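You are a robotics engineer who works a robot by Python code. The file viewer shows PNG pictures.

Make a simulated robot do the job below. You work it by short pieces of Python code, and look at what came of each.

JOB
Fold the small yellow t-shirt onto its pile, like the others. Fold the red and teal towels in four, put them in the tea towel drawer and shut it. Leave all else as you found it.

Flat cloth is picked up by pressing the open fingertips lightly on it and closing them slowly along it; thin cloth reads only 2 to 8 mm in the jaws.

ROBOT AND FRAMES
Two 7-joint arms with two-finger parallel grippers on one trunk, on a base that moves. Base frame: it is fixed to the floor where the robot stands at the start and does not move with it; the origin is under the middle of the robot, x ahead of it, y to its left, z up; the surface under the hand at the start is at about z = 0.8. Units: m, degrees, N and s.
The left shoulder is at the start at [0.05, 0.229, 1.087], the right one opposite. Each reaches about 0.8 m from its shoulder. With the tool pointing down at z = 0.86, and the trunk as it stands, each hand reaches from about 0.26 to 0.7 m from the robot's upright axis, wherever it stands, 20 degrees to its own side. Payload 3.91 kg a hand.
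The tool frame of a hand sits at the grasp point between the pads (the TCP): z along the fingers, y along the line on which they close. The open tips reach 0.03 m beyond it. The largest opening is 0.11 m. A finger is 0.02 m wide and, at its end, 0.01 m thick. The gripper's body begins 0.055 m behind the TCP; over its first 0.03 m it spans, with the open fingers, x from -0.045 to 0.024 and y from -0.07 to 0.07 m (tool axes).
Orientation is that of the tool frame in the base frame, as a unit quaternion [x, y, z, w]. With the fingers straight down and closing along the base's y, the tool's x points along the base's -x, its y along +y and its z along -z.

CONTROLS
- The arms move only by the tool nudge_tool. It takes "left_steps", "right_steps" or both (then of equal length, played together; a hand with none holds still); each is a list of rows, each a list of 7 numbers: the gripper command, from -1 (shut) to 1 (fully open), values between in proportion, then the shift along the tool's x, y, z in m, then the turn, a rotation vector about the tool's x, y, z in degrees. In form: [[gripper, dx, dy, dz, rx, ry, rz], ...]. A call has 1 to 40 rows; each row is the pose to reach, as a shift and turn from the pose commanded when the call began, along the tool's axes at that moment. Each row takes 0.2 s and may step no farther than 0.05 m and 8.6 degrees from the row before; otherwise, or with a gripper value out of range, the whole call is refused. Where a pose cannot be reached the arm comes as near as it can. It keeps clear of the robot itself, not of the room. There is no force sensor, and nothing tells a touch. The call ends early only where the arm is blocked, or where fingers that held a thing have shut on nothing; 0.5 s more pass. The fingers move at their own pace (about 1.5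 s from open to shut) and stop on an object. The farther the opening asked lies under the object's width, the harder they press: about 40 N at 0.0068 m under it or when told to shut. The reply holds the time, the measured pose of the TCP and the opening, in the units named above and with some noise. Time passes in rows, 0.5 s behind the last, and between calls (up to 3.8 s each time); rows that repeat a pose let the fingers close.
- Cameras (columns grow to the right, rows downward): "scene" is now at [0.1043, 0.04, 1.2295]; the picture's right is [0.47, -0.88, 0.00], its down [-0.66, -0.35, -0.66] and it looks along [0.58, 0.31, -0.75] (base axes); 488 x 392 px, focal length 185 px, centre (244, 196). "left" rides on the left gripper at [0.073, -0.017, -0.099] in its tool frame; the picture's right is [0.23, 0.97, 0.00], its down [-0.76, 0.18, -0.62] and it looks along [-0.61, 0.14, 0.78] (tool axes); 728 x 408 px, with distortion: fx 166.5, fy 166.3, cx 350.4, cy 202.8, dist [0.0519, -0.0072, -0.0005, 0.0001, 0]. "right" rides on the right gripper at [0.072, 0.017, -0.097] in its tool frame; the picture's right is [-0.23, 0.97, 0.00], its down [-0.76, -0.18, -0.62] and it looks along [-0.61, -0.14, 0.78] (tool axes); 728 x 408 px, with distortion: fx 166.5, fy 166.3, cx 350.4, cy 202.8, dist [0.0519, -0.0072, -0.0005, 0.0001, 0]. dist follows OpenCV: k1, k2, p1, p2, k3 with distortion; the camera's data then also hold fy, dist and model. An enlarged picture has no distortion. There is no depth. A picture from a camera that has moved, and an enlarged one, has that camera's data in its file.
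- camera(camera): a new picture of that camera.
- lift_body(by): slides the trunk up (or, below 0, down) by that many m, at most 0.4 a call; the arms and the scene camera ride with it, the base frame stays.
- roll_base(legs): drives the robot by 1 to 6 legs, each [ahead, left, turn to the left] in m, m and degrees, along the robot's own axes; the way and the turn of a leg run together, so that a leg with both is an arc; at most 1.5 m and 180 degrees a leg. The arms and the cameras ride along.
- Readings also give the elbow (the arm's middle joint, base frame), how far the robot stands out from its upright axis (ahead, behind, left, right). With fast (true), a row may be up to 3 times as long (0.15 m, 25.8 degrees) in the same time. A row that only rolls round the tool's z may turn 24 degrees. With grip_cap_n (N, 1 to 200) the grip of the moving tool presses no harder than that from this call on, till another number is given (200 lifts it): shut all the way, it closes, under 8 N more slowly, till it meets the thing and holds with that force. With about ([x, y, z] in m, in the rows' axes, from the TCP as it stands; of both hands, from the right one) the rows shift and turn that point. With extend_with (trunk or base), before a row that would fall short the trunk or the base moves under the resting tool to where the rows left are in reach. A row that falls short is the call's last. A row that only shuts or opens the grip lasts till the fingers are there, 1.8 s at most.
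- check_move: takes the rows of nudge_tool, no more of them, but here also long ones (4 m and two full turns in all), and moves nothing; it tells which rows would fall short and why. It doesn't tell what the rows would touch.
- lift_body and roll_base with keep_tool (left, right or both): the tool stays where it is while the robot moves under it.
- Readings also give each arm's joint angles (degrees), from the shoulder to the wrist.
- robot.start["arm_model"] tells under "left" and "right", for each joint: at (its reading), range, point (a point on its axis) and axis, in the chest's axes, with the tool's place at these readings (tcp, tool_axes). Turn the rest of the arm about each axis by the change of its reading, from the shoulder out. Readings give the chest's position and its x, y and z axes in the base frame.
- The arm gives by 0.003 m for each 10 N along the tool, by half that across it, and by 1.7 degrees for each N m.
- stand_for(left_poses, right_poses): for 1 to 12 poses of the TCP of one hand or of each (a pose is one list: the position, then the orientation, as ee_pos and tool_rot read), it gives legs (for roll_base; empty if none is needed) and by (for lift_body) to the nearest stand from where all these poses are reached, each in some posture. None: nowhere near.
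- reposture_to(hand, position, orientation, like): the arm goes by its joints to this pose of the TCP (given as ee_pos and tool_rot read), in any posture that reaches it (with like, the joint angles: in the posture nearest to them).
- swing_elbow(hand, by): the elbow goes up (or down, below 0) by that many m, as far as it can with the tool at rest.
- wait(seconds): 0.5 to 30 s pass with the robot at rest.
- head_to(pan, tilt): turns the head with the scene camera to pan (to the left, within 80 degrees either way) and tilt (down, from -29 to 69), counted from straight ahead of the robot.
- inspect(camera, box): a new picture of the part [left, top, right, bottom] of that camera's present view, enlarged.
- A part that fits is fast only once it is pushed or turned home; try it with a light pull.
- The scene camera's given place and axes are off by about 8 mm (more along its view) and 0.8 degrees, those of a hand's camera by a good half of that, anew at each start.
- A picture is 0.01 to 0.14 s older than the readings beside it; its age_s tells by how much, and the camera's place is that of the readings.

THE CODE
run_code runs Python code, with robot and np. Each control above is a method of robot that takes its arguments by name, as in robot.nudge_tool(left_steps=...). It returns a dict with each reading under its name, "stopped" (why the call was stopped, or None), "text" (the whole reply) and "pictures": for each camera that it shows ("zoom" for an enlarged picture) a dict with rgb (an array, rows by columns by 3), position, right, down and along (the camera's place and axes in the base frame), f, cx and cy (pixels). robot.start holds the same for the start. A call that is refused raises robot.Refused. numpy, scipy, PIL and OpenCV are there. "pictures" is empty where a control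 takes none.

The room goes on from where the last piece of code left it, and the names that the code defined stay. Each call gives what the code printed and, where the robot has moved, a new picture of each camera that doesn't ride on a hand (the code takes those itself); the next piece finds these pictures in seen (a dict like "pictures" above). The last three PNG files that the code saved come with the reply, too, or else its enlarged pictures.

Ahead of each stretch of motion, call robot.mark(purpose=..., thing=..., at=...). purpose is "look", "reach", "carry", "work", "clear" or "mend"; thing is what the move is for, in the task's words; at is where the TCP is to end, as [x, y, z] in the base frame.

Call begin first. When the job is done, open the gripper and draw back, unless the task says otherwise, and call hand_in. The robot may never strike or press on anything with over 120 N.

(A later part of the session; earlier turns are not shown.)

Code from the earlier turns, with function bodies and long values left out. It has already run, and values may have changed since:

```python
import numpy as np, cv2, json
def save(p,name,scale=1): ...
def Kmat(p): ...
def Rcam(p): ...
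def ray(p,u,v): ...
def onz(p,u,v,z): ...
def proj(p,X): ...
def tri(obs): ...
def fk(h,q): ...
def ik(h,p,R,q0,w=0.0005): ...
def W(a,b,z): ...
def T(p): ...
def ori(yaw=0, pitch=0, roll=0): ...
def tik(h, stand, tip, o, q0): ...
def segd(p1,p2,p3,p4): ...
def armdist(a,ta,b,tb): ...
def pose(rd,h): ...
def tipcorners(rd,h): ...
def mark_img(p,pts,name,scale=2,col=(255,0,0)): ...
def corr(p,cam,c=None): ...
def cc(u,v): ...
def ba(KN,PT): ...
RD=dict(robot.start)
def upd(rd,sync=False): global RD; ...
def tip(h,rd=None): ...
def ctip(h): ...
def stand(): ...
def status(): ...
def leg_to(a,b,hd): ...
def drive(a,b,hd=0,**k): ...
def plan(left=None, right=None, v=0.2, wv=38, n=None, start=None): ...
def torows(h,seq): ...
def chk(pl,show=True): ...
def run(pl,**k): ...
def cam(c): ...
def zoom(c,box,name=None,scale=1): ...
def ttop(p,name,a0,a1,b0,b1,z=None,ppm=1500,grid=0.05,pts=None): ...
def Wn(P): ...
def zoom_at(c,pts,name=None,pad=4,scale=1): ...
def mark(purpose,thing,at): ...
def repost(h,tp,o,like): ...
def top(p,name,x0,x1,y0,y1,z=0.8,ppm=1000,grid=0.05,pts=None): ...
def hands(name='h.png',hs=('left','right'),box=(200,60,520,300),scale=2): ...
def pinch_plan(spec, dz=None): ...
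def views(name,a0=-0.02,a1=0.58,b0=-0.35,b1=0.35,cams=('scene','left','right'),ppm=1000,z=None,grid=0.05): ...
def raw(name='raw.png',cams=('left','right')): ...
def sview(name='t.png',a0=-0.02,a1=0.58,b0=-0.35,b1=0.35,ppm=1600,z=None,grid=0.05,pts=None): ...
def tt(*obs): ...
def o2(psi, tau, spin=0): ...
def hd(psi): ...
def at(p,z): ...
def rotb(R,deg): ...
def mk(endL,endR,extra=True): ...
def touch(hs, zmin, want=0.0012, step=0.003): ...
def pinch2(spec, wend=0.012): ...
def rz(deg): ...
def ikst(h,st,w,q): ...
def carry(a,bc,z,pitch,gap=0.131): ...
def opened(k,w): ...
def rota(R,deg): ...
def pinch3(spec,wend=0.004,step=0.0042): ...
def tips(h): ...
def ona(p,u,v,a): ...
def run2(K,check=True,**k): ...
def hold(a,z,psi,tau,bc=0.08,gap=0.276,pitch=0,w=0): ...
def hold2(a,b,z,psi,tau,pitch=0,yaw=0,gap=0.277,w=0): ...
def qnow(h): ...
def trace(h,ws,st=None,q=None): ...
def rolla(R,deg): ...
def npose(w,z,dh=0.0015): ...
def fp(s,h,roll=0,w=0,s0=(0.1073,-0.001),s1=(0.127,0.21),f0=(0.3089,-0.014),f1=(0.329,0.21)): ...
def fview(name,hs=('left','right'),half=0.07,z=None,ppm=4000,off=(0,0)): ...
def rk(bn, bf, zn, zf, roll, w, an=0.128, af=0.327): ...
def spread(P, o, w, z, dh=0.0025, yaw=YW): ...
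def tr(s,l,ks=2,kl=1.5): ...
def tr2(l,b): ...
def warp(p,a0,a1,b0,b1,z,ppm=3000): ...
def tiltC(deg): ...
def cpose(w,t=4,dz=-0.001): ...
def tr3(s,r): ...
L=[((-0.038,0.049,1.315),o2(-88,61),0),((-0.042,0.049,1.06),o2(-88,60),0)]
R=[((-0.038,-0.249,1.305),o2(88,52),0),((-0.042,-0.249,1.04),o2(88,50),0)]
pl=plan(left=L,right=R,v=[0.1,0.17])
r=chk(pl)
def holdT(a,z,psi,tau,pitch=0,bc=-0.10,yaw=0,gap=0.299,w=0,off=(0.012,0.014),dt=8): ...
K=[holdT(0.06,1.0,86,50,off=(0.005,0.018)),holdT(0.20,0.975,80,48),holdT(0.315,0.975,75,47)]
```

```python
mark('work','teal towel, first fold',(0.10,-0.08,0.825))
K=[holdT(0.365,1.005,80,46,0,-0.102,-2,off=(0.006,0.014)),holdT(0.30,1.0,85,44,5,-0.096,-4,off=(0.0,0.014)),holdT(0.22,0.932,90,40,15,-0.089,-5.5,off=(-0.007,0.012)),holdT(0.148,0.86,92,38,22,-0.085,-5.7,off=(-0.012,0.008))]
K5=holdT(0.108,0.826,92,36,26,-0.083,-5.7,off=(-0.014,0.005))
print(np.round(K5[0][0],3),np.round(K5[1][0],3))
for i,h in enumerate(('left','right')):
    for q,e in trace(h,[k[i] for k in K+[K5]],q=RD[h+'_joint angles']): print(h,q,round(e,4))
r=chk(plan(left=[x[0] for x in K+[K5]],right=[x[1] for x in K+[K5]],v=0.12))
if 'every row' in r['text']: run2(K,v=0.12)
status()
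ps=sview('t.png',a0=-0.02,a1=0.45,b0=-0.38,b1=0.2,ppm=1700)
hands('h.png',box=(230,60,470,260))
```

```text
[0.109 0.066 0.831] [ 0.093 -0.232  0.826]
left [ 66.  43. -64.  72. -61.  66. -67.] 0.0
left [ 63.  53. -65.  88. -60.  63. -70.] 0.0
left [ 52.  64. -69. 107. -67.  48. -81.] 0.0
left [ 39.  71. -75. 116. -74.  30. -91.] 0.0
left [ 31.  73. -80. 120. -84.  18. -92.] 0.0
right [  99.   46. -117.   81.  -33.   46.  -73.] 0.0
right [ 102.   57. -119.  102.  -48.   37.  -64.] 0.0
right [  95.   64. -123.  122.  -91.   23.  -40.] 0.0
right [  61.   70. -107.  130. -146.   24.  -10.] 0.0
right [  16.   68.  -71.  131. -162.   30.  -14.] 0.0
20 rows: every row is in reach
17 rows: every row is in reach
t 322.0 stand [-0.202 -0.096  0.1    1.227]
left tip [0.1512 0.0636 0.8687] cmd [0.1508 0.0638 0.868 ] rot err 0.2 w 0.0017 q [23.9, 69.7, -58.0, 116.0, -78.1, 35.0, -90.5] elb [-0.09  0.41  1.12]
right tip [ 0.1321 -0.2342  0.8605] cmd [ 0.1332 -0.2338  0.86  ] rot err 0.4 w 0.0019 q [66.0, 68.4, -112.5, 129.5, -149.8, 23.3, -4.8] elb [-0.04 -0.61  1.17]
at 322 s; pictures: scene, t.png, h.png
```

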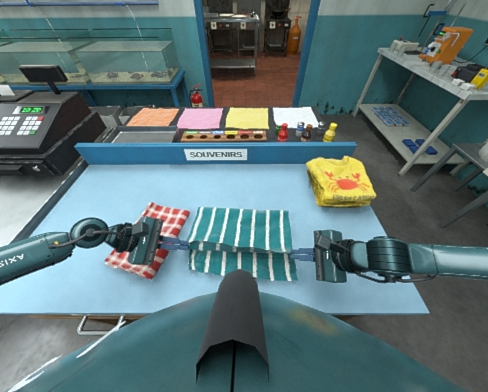

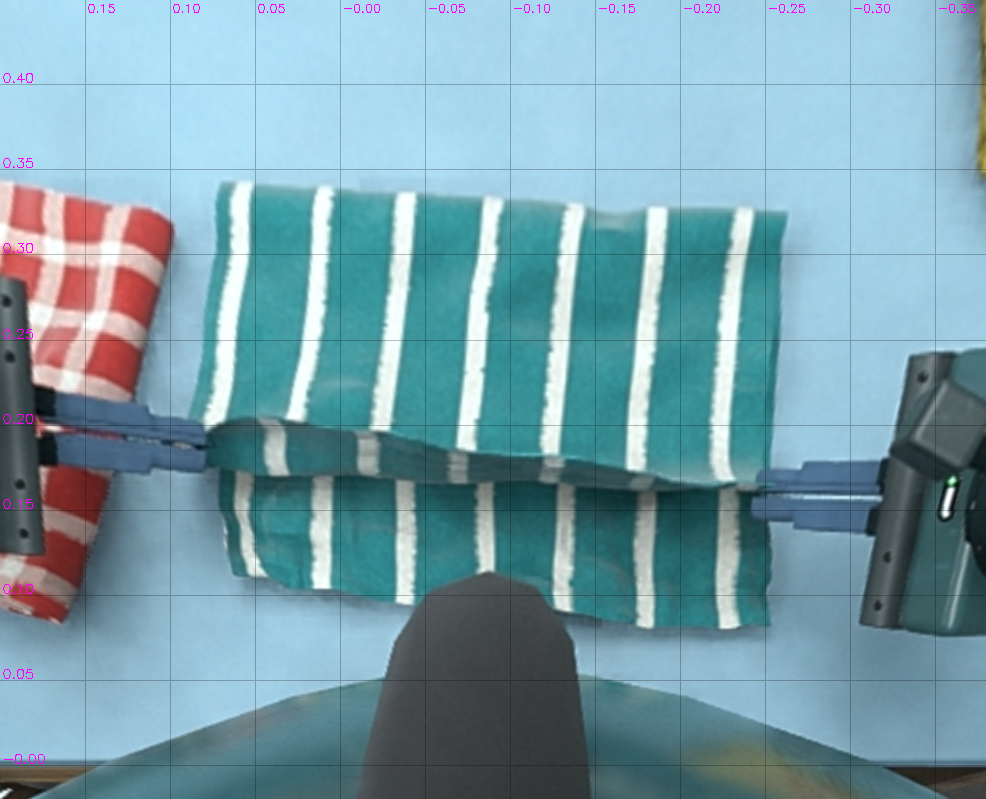

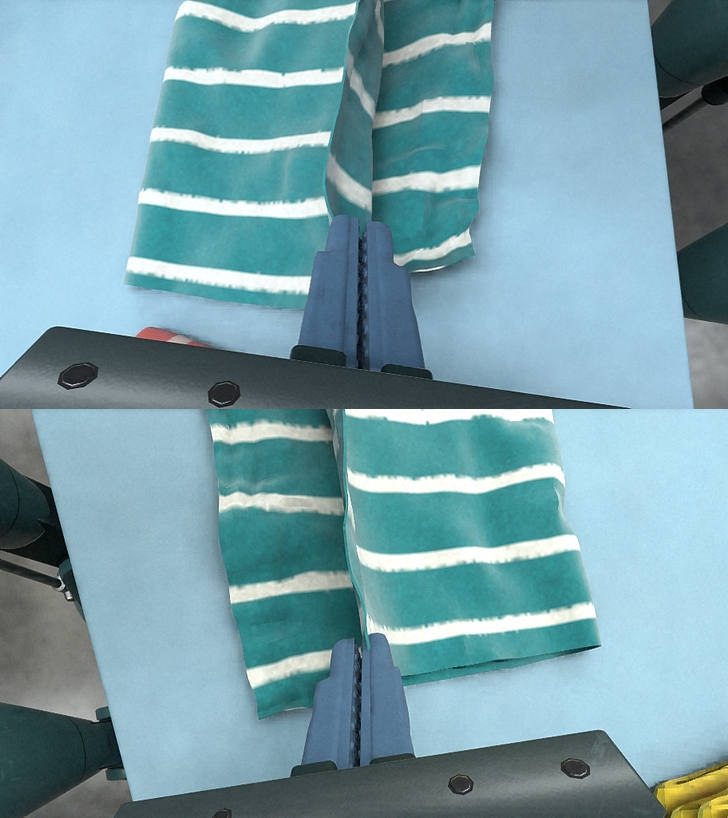

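```python
K5=holdT(0.102,0.823,92,34,26,-0.084,-5.7,off=(-0.014,0.005))
run2([K5],v=0.08)
mark('clear','teal towel, let go after first fold',(0.07,-0.084,0.875))
K=[holdT(0.095,0.824,92,34,22,-0.083,-5.7,off=(-0.014,0.003),w=0.022),holdT(0.070,0.824,92,32,14,-0.081,-5.7,off=(-0.012,0.002),gap=0.305,w=0.026),holdT(0.075,0.875,85,30,8,-0.081,-5.7,off=(-0.005,0.0),gap=0.36,w=0.04)]
run2(K,n=[3,3,3]); status()
ps=sview('t.png',a0=-0.02,a1=0.45,b0=-0.38,b1=0.2,ppm=1700)
hands('h.png',box=(200,20,500,260))
```

```text
4 rows: every row is in reach
9 rows: every row is in reach
t 325.7 stand [-0.202 -0.096  0.1    1.226]
left tip [0.0878 0.0982 0.8763] cmd [0.0879 0.0981 0.875 ] rot err 0.3 w 0.0399 q [21.5, 81.8, -59.1, 128.0, -87.6, 36.5, -65.2] elb [-0.12  0.43  1.17]
right tip [ 0.0563 -0.2606  0.8759] cmd [ 0.0571 -0.2601  0.875 ] rot err 0.1 w 0.0397 q [21.0, 77.3, -64.7, 142.6, -133.5, 44.3, -13.6] elb [-0.11 -0.63  1.15]
at 326 s; pictures: scene, t.png, h.png
```

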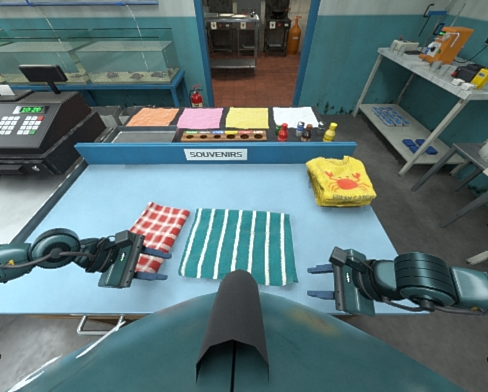

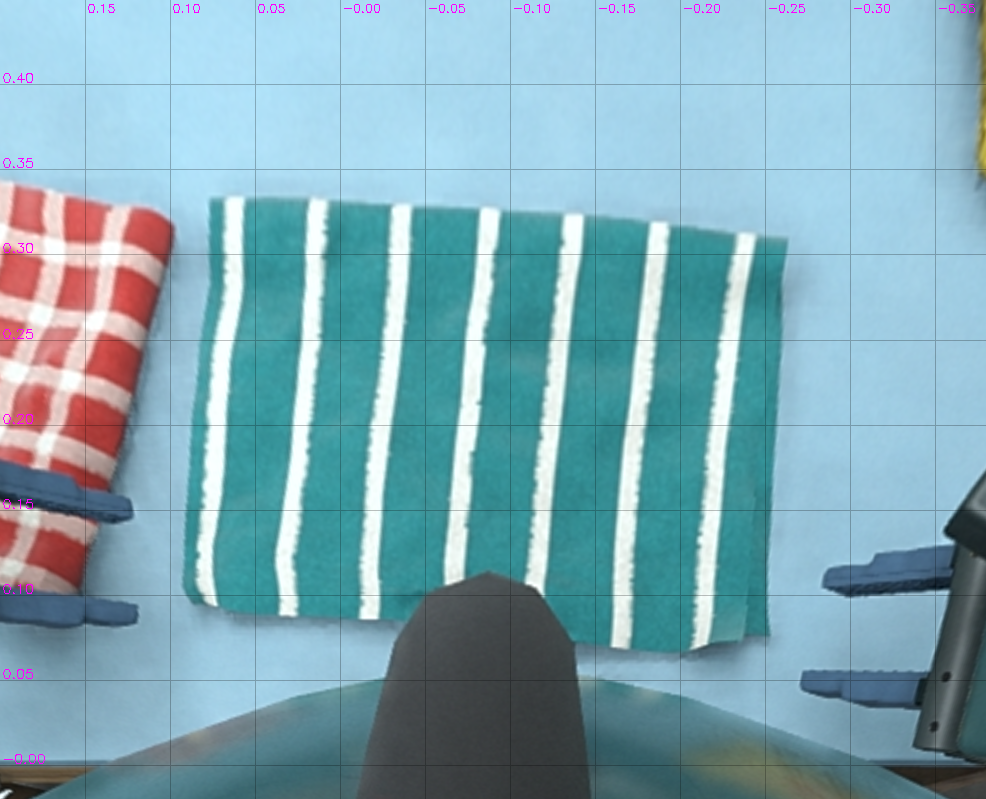

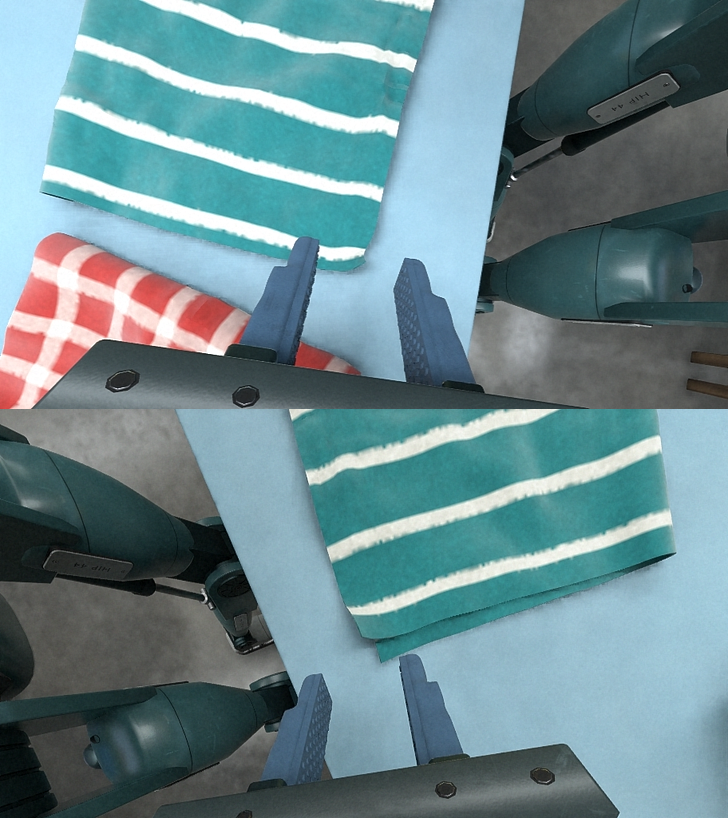

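```python
YT=-4
oF=o2(YT,12); oN=o2(YT,3); W0=0.046
pF=np.array([0.285,-0.249+W0/2,0.825]); pN=np.array([0.099,-0.243+W0/2,0.825])
L=[((0.20,-0.01,0.90),o2(-50,25),W0),((0.275,-0.185,0.865),o2(-12,14),W0),(pF,oF,W0)]
R=[((0.075,-0.245,0.875),o2(50,18),W0),((0.093,-0.225,0.855),o2(5,5),W0),(pN,oN,W0)]
mark('reach','teal towel, right edge corners',(0.099,-0.22,0.80))
pl=plan(left=L,right=R,v=0.2); r=chk(pl)
if 'every row' in r['text']: run(pl)
status()
fview('f.png')
```

```text
15 rows: every row is in reach
t 329.2 stand [-0.202 -0.096  0.1    1.227]
left tip [ 0.2847 -0.2261  0.826 ] cmd [ 0.285 -0.226  0.825] rot err 0.2 w 0.0458 q [56.0, -13.2, -75.3, 55.2, -140.4, 82.2, 61.7] elb [0.1  0.04 1.06]
right tip [ 0.0986 -0.22    0.8247] cmd [ 0.099 -0.22   0.825] rot err 0.2 w 0.0456 q [29.4, 36.5, -64.5, 124.3, -140.3, 99.8, 75.4] elb [-0.02 -0.5   1.  ]
at 329 s; pictures: scene, f.png
```

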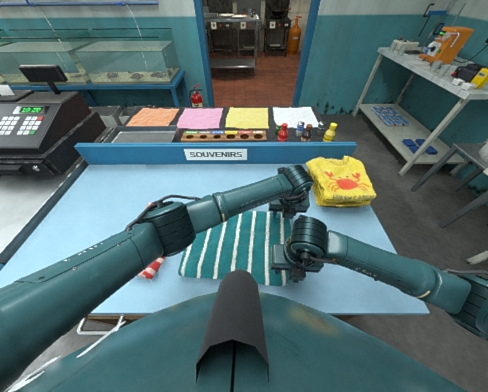

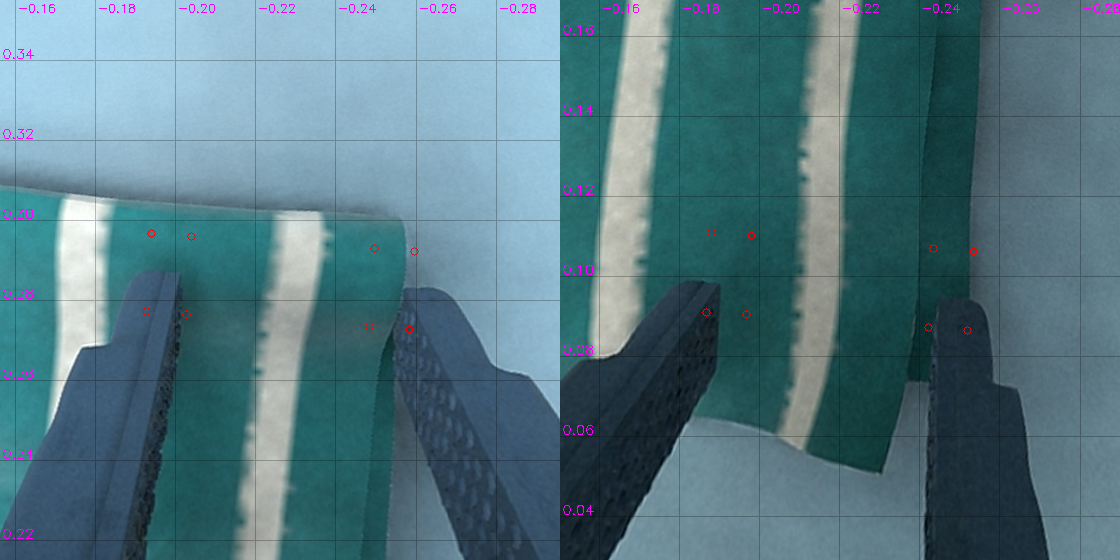

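```python
db=np.array([np.sin(np.radians(4)),np.cos(np.radians(4)),0])
PiN=np.array([0.0965,-0.2415+W0,0]); PiF=np.array([0.2855,-0.245+W0,0])
def gpose(Pi,o,w,z,dh):
    t=np.degrees(np.arcsin(dh/(max(w,0.0125)+0.01))); c=Pi-db*max(w,0.004)/2; c[2]=z
    return (c,rolla(o,t),w)
L=[gpose(PiF,oF,W0,0.812,0.0004),gpose(PiF,oF,W0,0.8012,0.0004)]
R=[gpose(PiN,oN,W0,0.81,0.0015),gpose(PiN,oN,W0,0.798,0.0015)]
run(plan(left=L,right=R,n=[2,2])); status()
fview('f.png')
```

```text
t 330.3 stand [-0.202 -0.096  0.1    1.227]
left tip [ 0.2837 -0.2221  0.8043] cmd [ 0.2839 -0.2219  0.8012] rot err 0.3 w 0.0458 q [56.2, -13.2, -79.6, 52.4, -138.0, 78.0, 62.3] elb [0.1  0.04 1.06]
right tip [ 0.0943 -0.2183  0.8018] cmd [ 0.0949 -0.2184  0.798 ] rot err 0.4 w 0.0456 q [26.9, 37.2, -65.8, 122.0, -142.9, 94.8, 74.3] elb [-0.03 -0.5   1.  ]
at 330 s; pictures: scene, f.png
```

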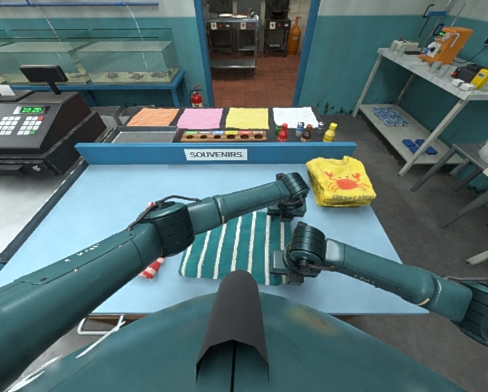

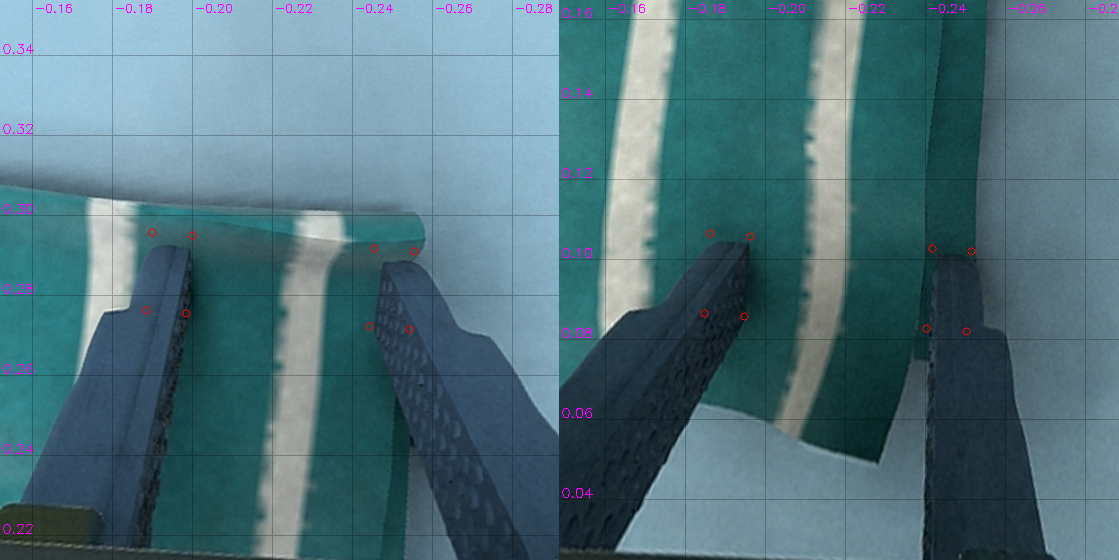

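```python
ws=[0.042,0.038,0.034,0.030,0.026,0.022,0.017,0.0125]
L=[gpose(PiF,oF,w,0.8015,0.0004) for w in ws]+[gpose(PiF,oF,0.0,0.802,0.0004)]*3
R=[gpose(PiN,oN,w,0.7983,0.0016) for w in ws]+[gpose(PiN,oN,0.0,0.799,0.0016)]*3
run(plan(left=L,right=R,n=[1]*11)); status()
hands('h.png',box=(270,100,430,220))
```

```text
t 332.7 stand [-0.202 -0.096  0.1    1.227]
left tip [ 0.2843 -0.2026  0.8041] cmd [ 0.2854 -0.201   0.802 ] rot err 0.2 w 0.0025 q [56.0, -9.4, -79.5, 57.0, -137.4, 79.5, 62.5] elb [0.1  0.06 1.06]
right tip [ 0.0964 -0.198   0.8016] cmd [ 0.0964 -0.1975  0.799 ] rot err 0.4 w 0.0038 q [26.8, 35.0, -65.6, 121.1, -142.9, 93.4, 74.6] elb [-0.03 -0.49  1.  ]
at 333 s; pictures: scene, h.png
```

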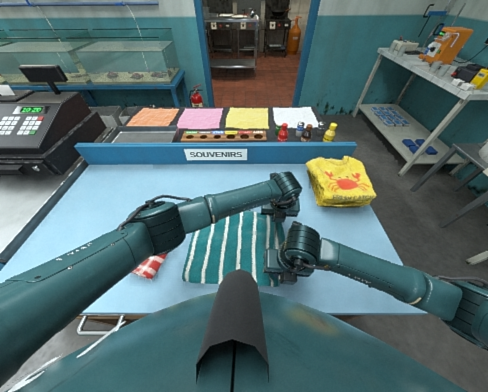

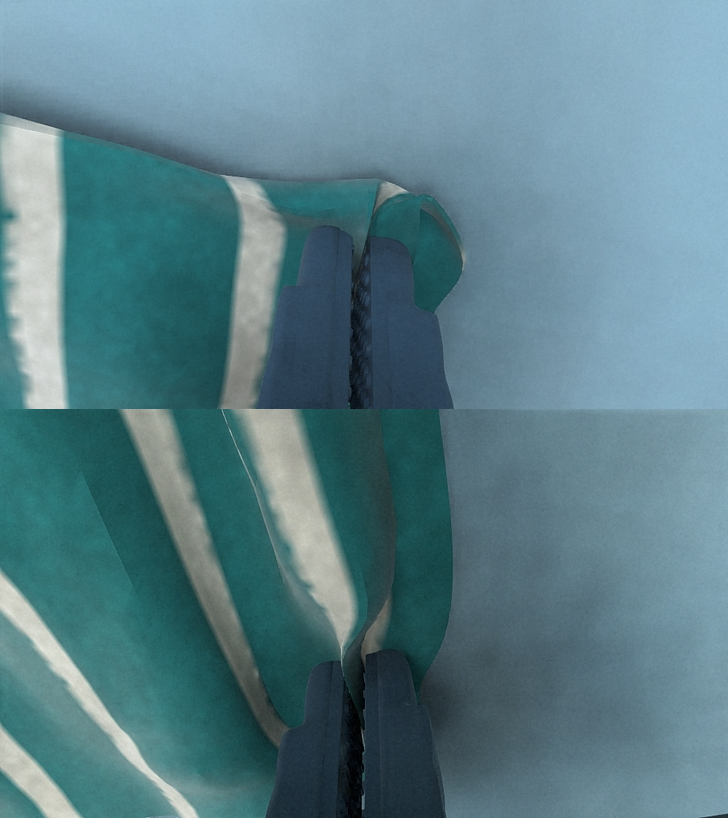

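```python
ps=sview('t.png',a0=-0.02,a1=0.45,b0=-0.38,b1=0.2,ppm=1700)
```

```text
at 333 s; pictures: t.png
```

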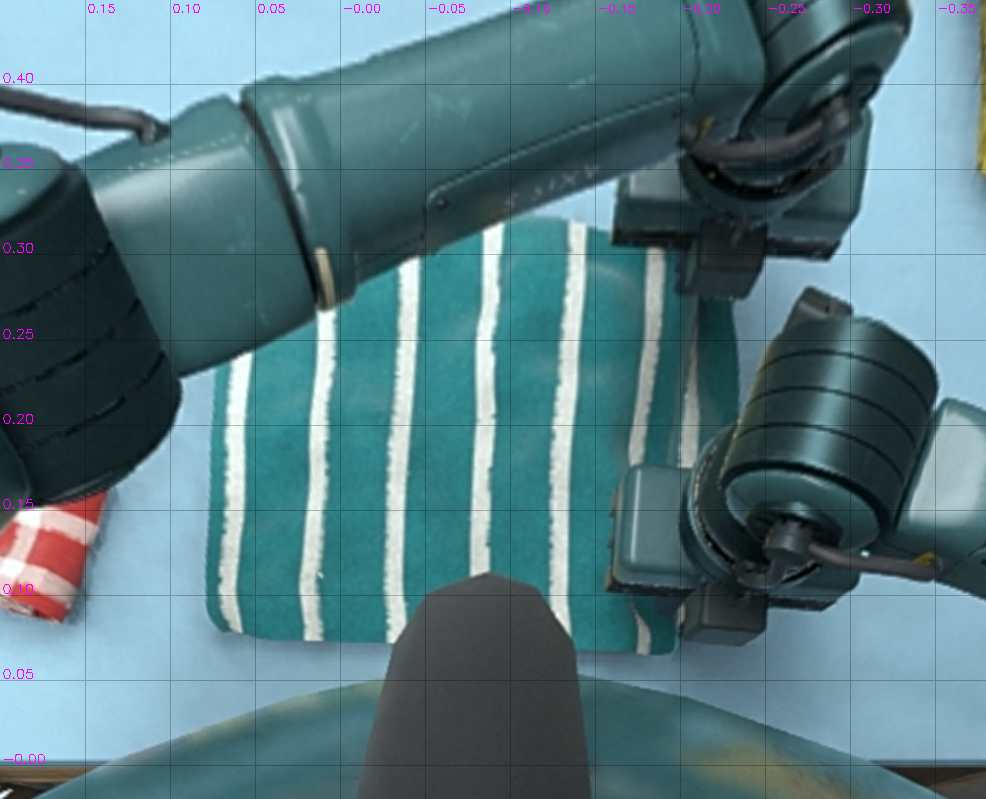

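```python
mark('work','teal towel, second fold',(0.108,0.014,0.815))
def fpt(s,h,roll=0,w=0): return fp(s,h,roll,w,s0=(0.0964,-0.1975),s1=(0.108,0.014),f0=(0.2854,-0.201),f1=(0.297,0.016))
K=[fpt(0.12,0.05,3),fpt(0.41,0.094,0),fpt(0.67,0.082,-4),fpt(0.88,0.042,-6)]
run2(K,v=0.1); status()
fview('f.png',half=0.11,ppm=2800,z=0.805)
hands('h.png',box=(230,20,470,220))
```

```text
14 rows: every row is in reach
t 335.9 stand [-0.202 -0.096  0.1    1.228]
left tip [ 0.2955 -0.0098  0.8465] cmd [ 0.2956 -0.01    0.846 ] rot err 0.2 w 0.0025 q [52.6, 28.2, -69.5, 92.5, -128.9, 79.7, 54.6] elb [0.08 0.26 1.06]
right tip [ 0.1062 -0.0108  0.8439] cmd [ 0.1066 -0.0114  0.844 ] rot err 0.3 w 0.0038 q [60.1, -3.9, -93.6, 92.1, -122.2, 96.5, 100.6] elb [ 0.11 -0.29  1.07]
at 336 s; pictures: scene, f.png, h.png
```

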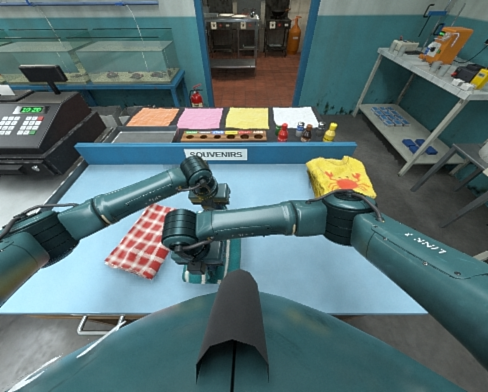

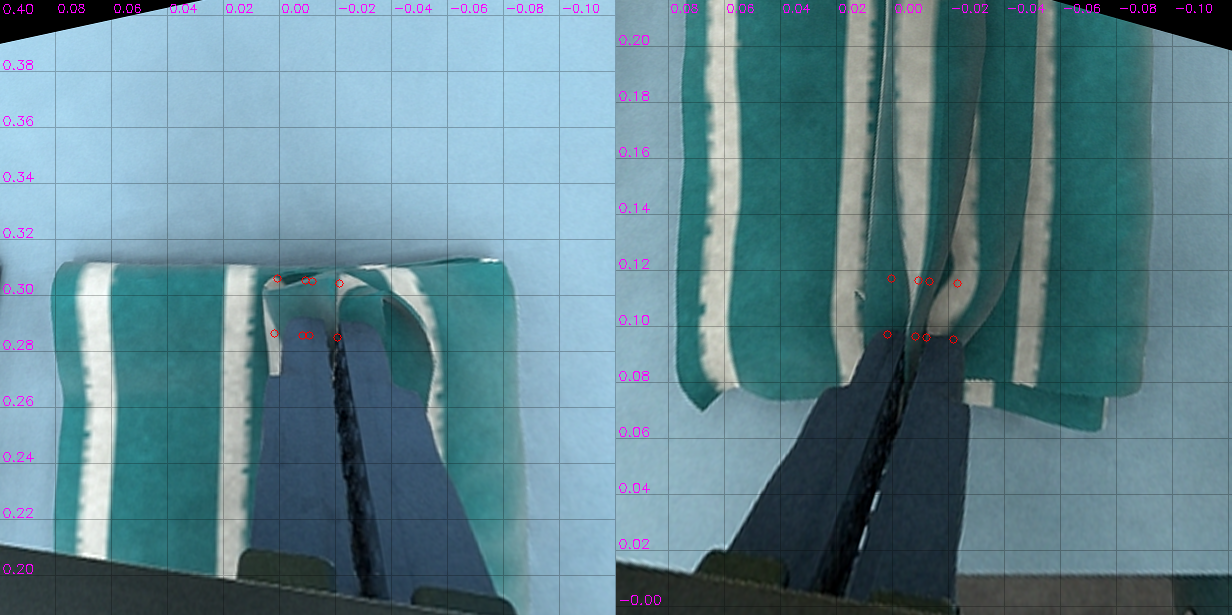

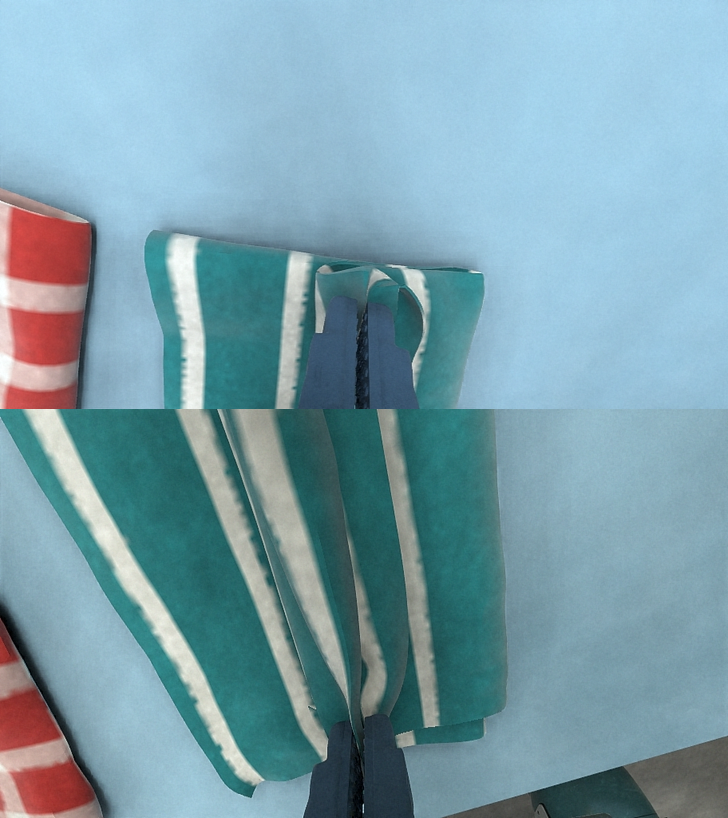

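```python
def rkt(b,z,roll,w,an=0.108,af=0.296,yaw=0):
    c,s=np.cos(np.radians(roll)),np.sin(np.radians(roll))
    return ((af,b+0.003+c*w/2,z+0.003+s*w/2),rz(yaw)@rolla(oF,roll),w),((an,b+c*w/2,z+s*w/2),rz(yaw)@rolla(oN,roll),w)
K=[rkt(0.014,0.817,0,0.0),rkt(0.014,0.816,3,0.026),rkt(0.026,0.822,5,0.03,yaw=1),rkt(0.02,0.85,4,0.022,yaw=2),rkt(-0.025,0.855,4,0.013,an=0.105,af=0.28,yaw=3)]
run2(K,n=[3,3,2,2,2]); status()
fview('f.png',half=0.11,ppm=2800,z=0.808,off=(0,0.02))
hands('h.png',box=(230,20,470,220))
```

```text
12 rows: every row is in reach
t 338.8 stand [-0.202 -0.096  0.1    1.227]
left tip [ 0.2797 -0.0153  0.8594] cmd [ 0.28   -0.0155  0.8585] rot err 0.1 w 0.013 q [55.5, 23.2, -73.2, 93.7, -133.5, 91.8, 62.8] elb [0.09 0.23 1.07]
right tip [ 0.1039 -0.0191  0.8557] cmd [ 0.105  -0.0185  0.8555] rot err 0.1 w 0.013 q [59.5, 4.9, -91.2, 102.8, -123.8, 89.4, 98.5] elb [ 0.11 -0.33  1.07]
at 339 s; pictures: scene, f.png, h.png
```

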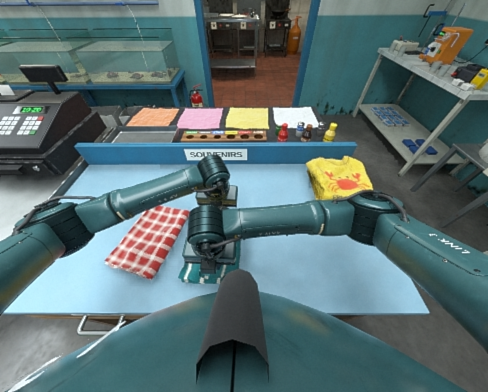

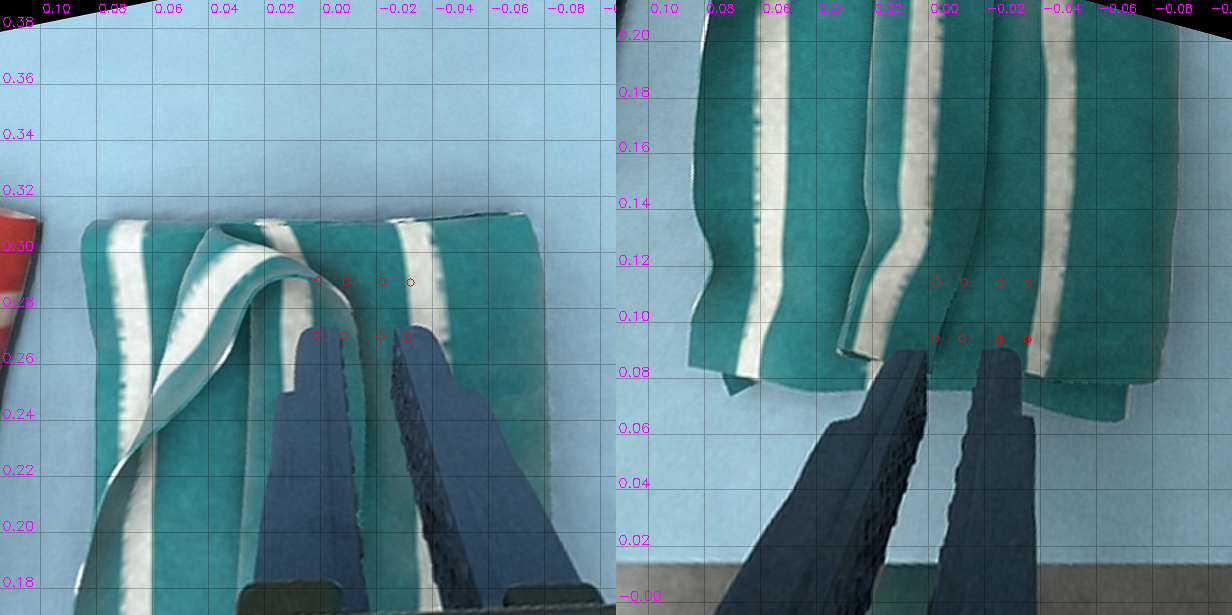

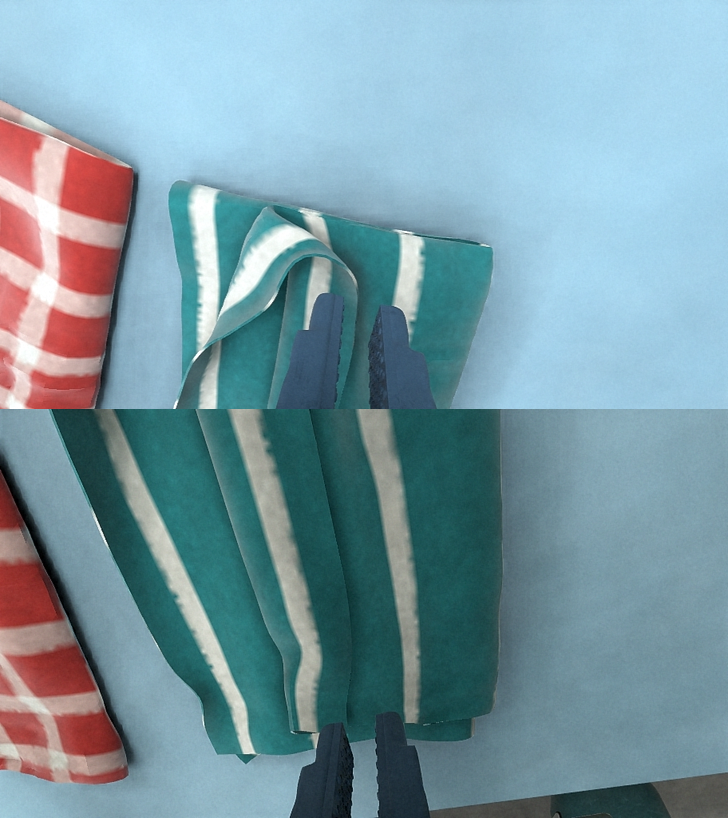

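```python
mark('work','teal towel, flatten the hem',(0.11,0.01,0.805))
oF2=o2(-1,10); oN2=o2(-1,3)
PFp=(0.270,-0.042); PNp=(0.110,-0.038)
L=[spread(PFp,oF2,0.013,z+0.0015,0.0018,-1) for z in(0.825,0.8022)]
R=[spread(PNp,oN2,0.013,z+0.0003,0.0018,-1) for z in(0.825,0.8022)]
run(plan(left=L,right=R,n=[2,3])); status()
hands('h.png',box=(230,20,470,220))
```

```text
t 340.3 stand [-0.202 -0.096  0.1    1.228]
left tip [ 0.2702 -0.0359  0.8062] cmd [ 0.2701 -0.0355  0.8046] rot err 0.3 w 0.013 q [52.0, 18.5, -76.3, 86.2, -136.5, 86.9, 62.9] elb [0.09 0.21 1.05]
right tip [ 0.1095 -0.032   0.8045] cmd [ 0.1101 -0.0315  0.8034] rot err 0.3 w 0.013 q [55.7, 7.3, -94.8, 98.7, -128.3, 82.8, 95.1] elb [ 0.1  -0.35  1.05]
at 340 s; pictures: scene, h.png
```

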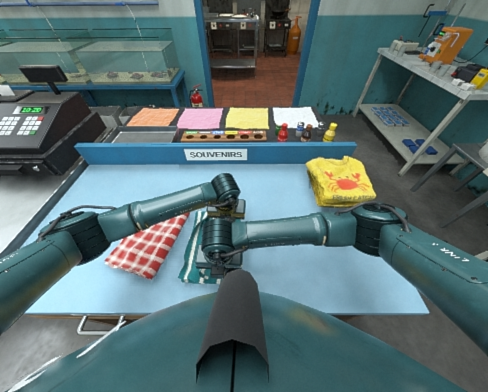

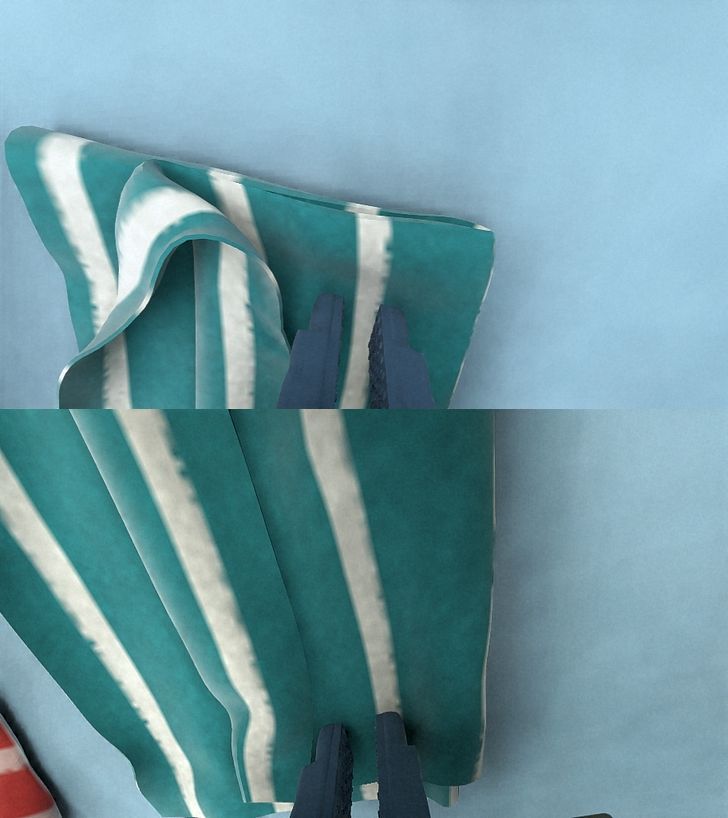

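```python
ws=np.linspace(0.021,0.098,10)
L=[spread(PFp,oF2,w,0.8036,0.0022,-1) for w in ws]
R=[spread(PNp,oN2,w,0.8024,0.0022,-1) for w in ws]
run(plan(left=L,right=R,n=[1]*10)); status()
hands('h.png',box=(230,20,470,220))
```

```text
t 342.5 stand [-0.202 -0.096  0.1    1.227]
left tip [0.2702 0.0067 0.8061] cmd [0.2709 0.007  0.8047] rot err 0.2 w 0.0983 q [50.3, 27.0, -74.1, 91.5, -134.2, 83.0, 59.9] elb [0.07 0.25 1.05]
right tip [0.1099 0.0103 0.8041] cmd [0.1109 0.011  0.8035] rot err 0.2 w 0.0981 q [55.9, -2.9, -94.9, 88.2, -126.8, 85.8, 94.7] elb [ 0.1  -0.29  1.05]
at 343 s; pictures: scene, h.png
```

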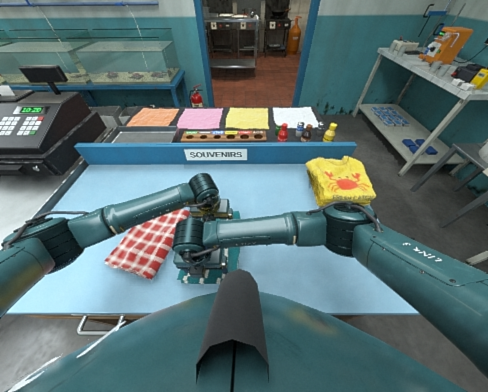

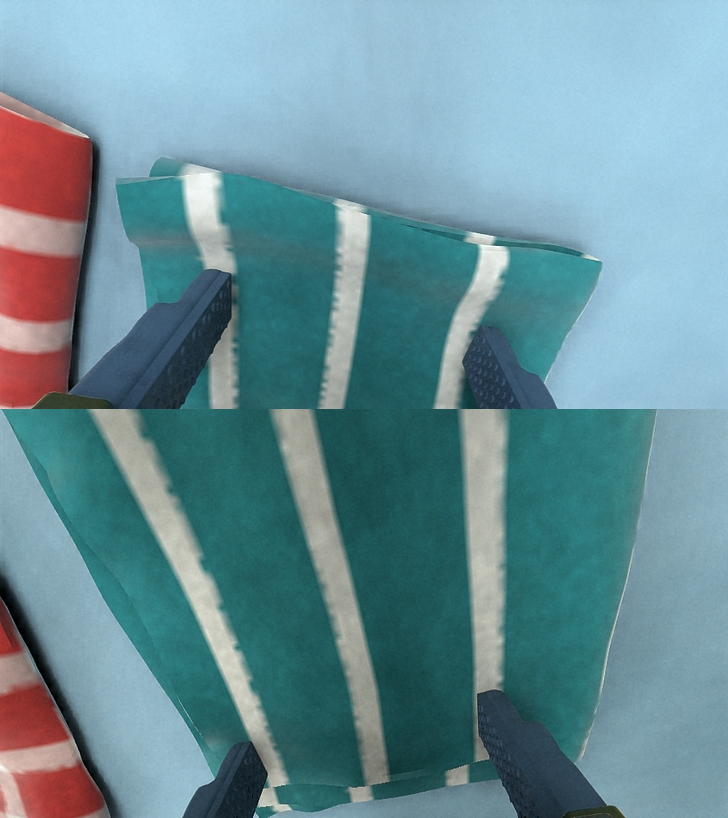

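```python
print(RD['stands out'],RD['trunk travel left (down, up)'])
mark('clear','teal towel, folded in four',(0.16,0.18,0.95))
L=[((0.27,0.007,0.85),oF2,0.095),((0.16,0.19,0.95),o2(-20,25),0.05)]
R=[((0.11,0.01,0.85),oN2,0.095),((0.10,-0.30,0.98),o2(50,30),0.05)]
pl=plan(left=L,right=R,v=[0.12,0.25]); r=chk(pl)
if 'every row' in r['text']: run(pl)
status()
ps=sview('t.png',a0=-0.02,a1=0.42,b0=-0.2,b1=0.4,ppm=1700,z=0.808)
raw()
```

```text
[0.55, 0.3, 0.42, 0.3] [-0.447, 0.056]
14 rows: right hand would fall short: row 11, 12, 13, 14 (row 11: joint 4 at its end (1 is at the shoulder); short by 0.008 m and 1.0 degrees; the last pose is in reach with the trunk moved by -0.2 m; with extend_with the robot looks for a place from which the rows are in reach)
t 342.5 stand [-0.202 -0.096  0.1    1.227]
left tip [0.2702 0.0067 0.8061] cmd [0.2709 0.007  0.8047] rot err 0.2 w 0.0983 q [50.3, 27.0, -74.1, 91.5, -134.2, 83.0, 59.9] elb [0.07 0.25 1.05]
right tip [0.1099 0.0103 0.8041] cmd [0.1109 0.011  0.8035] rot err 0.2 w 0.0981 q [55.9, -2.9, -94.9, 88.2, -126.8, 85.8, 94.7] elb [ 0.1  -0.29  1.05]
at 343 s; pictures: scene, t.png, raw.png
```

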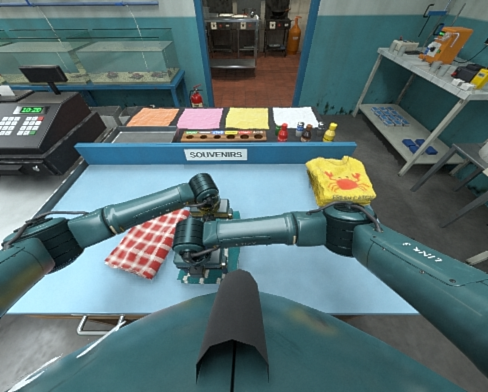

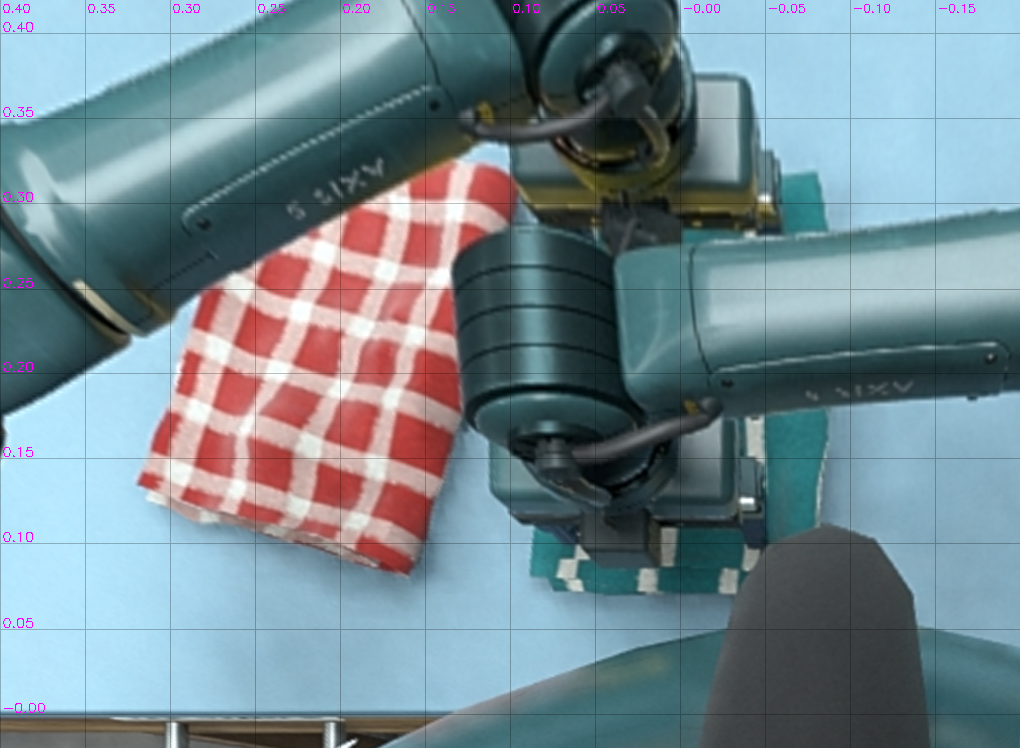

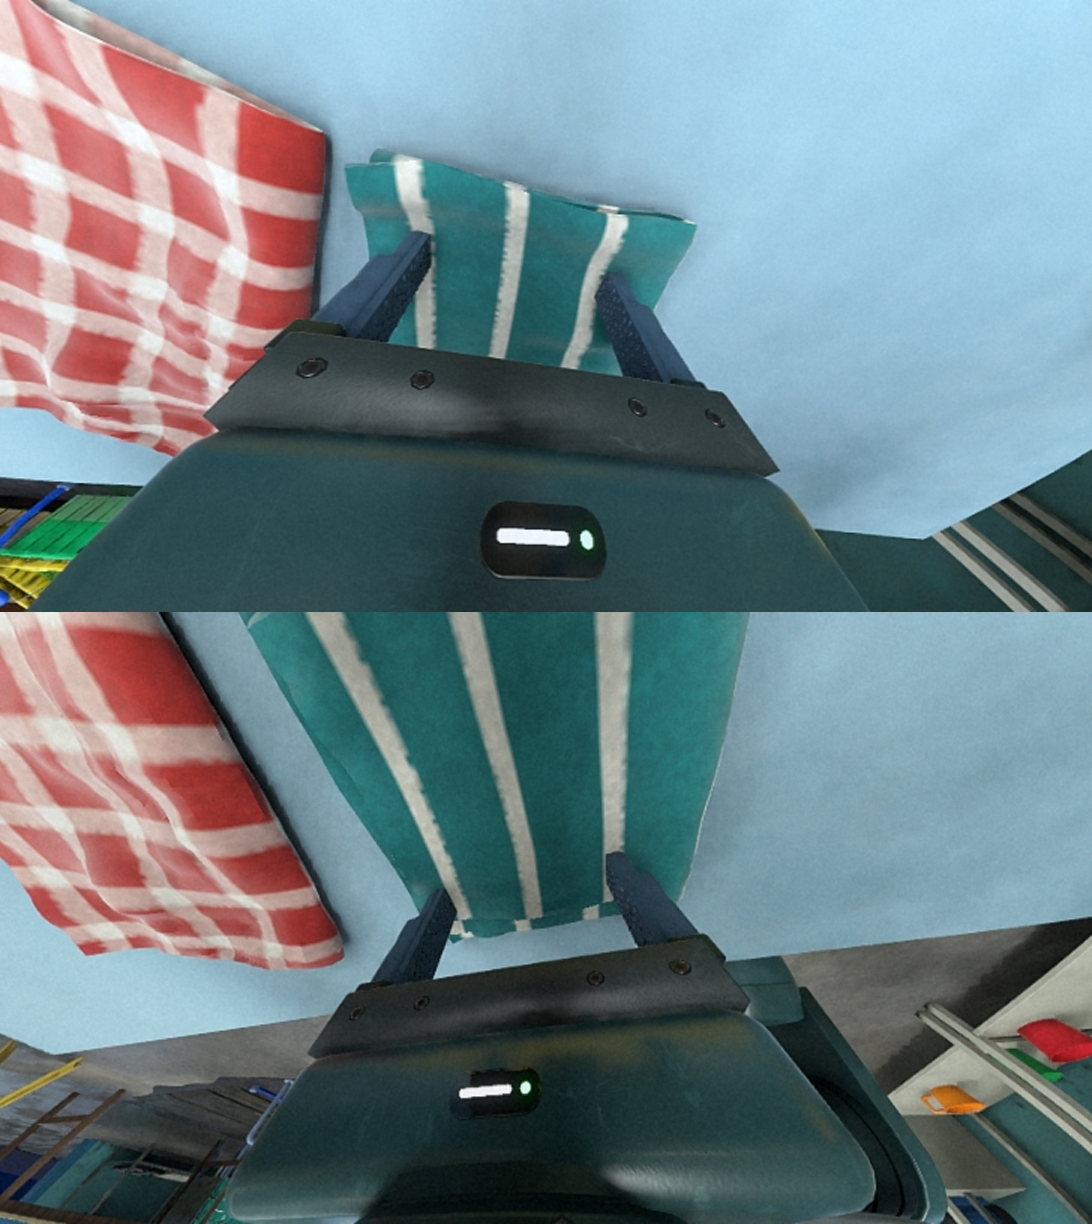

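```python
mark('clear','teal towel, folded in four',(0.13,0.27,0.95))
L=[((0.27,0.007,0.85),oF2,0.095),((0.13,0.27,0.95),rotb(o2(-55,8),15),0.045)]
R=[((0.11,0.01,0.85),oN2,0.095),((0.18,-0.24,0.98),o2(45,28),0.06)]
pl=plan(left=L,right=R,v=[0.12,0.25]); r=chk(pl)
if 'every row' in r['text']: run(pl)
status()
ps=sview('t.png',a0=-0.02,a1=0.42,b0=-0.2,b1=0.4,ppm=1700,z=0.808)
raw()
```

```text
14 rows: every row is in reach
t 346.0 stand [-0.202 -0.096  0.1    1.227]
left tip [0.1302 0.2708 0.9509] cmd [0.13 0.27 0.95] rot err 0.2 w 0.0454 q [47.9, 102.7, -69.1, 133.8, -105.2, 49.6, -18.1] elb [-0.19  0.44  1.27]
right tip [ 0.1791 -0.2396  0.9803] cmd [ 0.18 -0.24  0.98] rot err 0.3 w 0.0601 q [73.7, 62.9, -84.7, 136.3, -116.1, 64.4, 31.8] elb [ 0.   -0.59  1.18]
at 346 s; pictures: scene, t.png, raw.png
```

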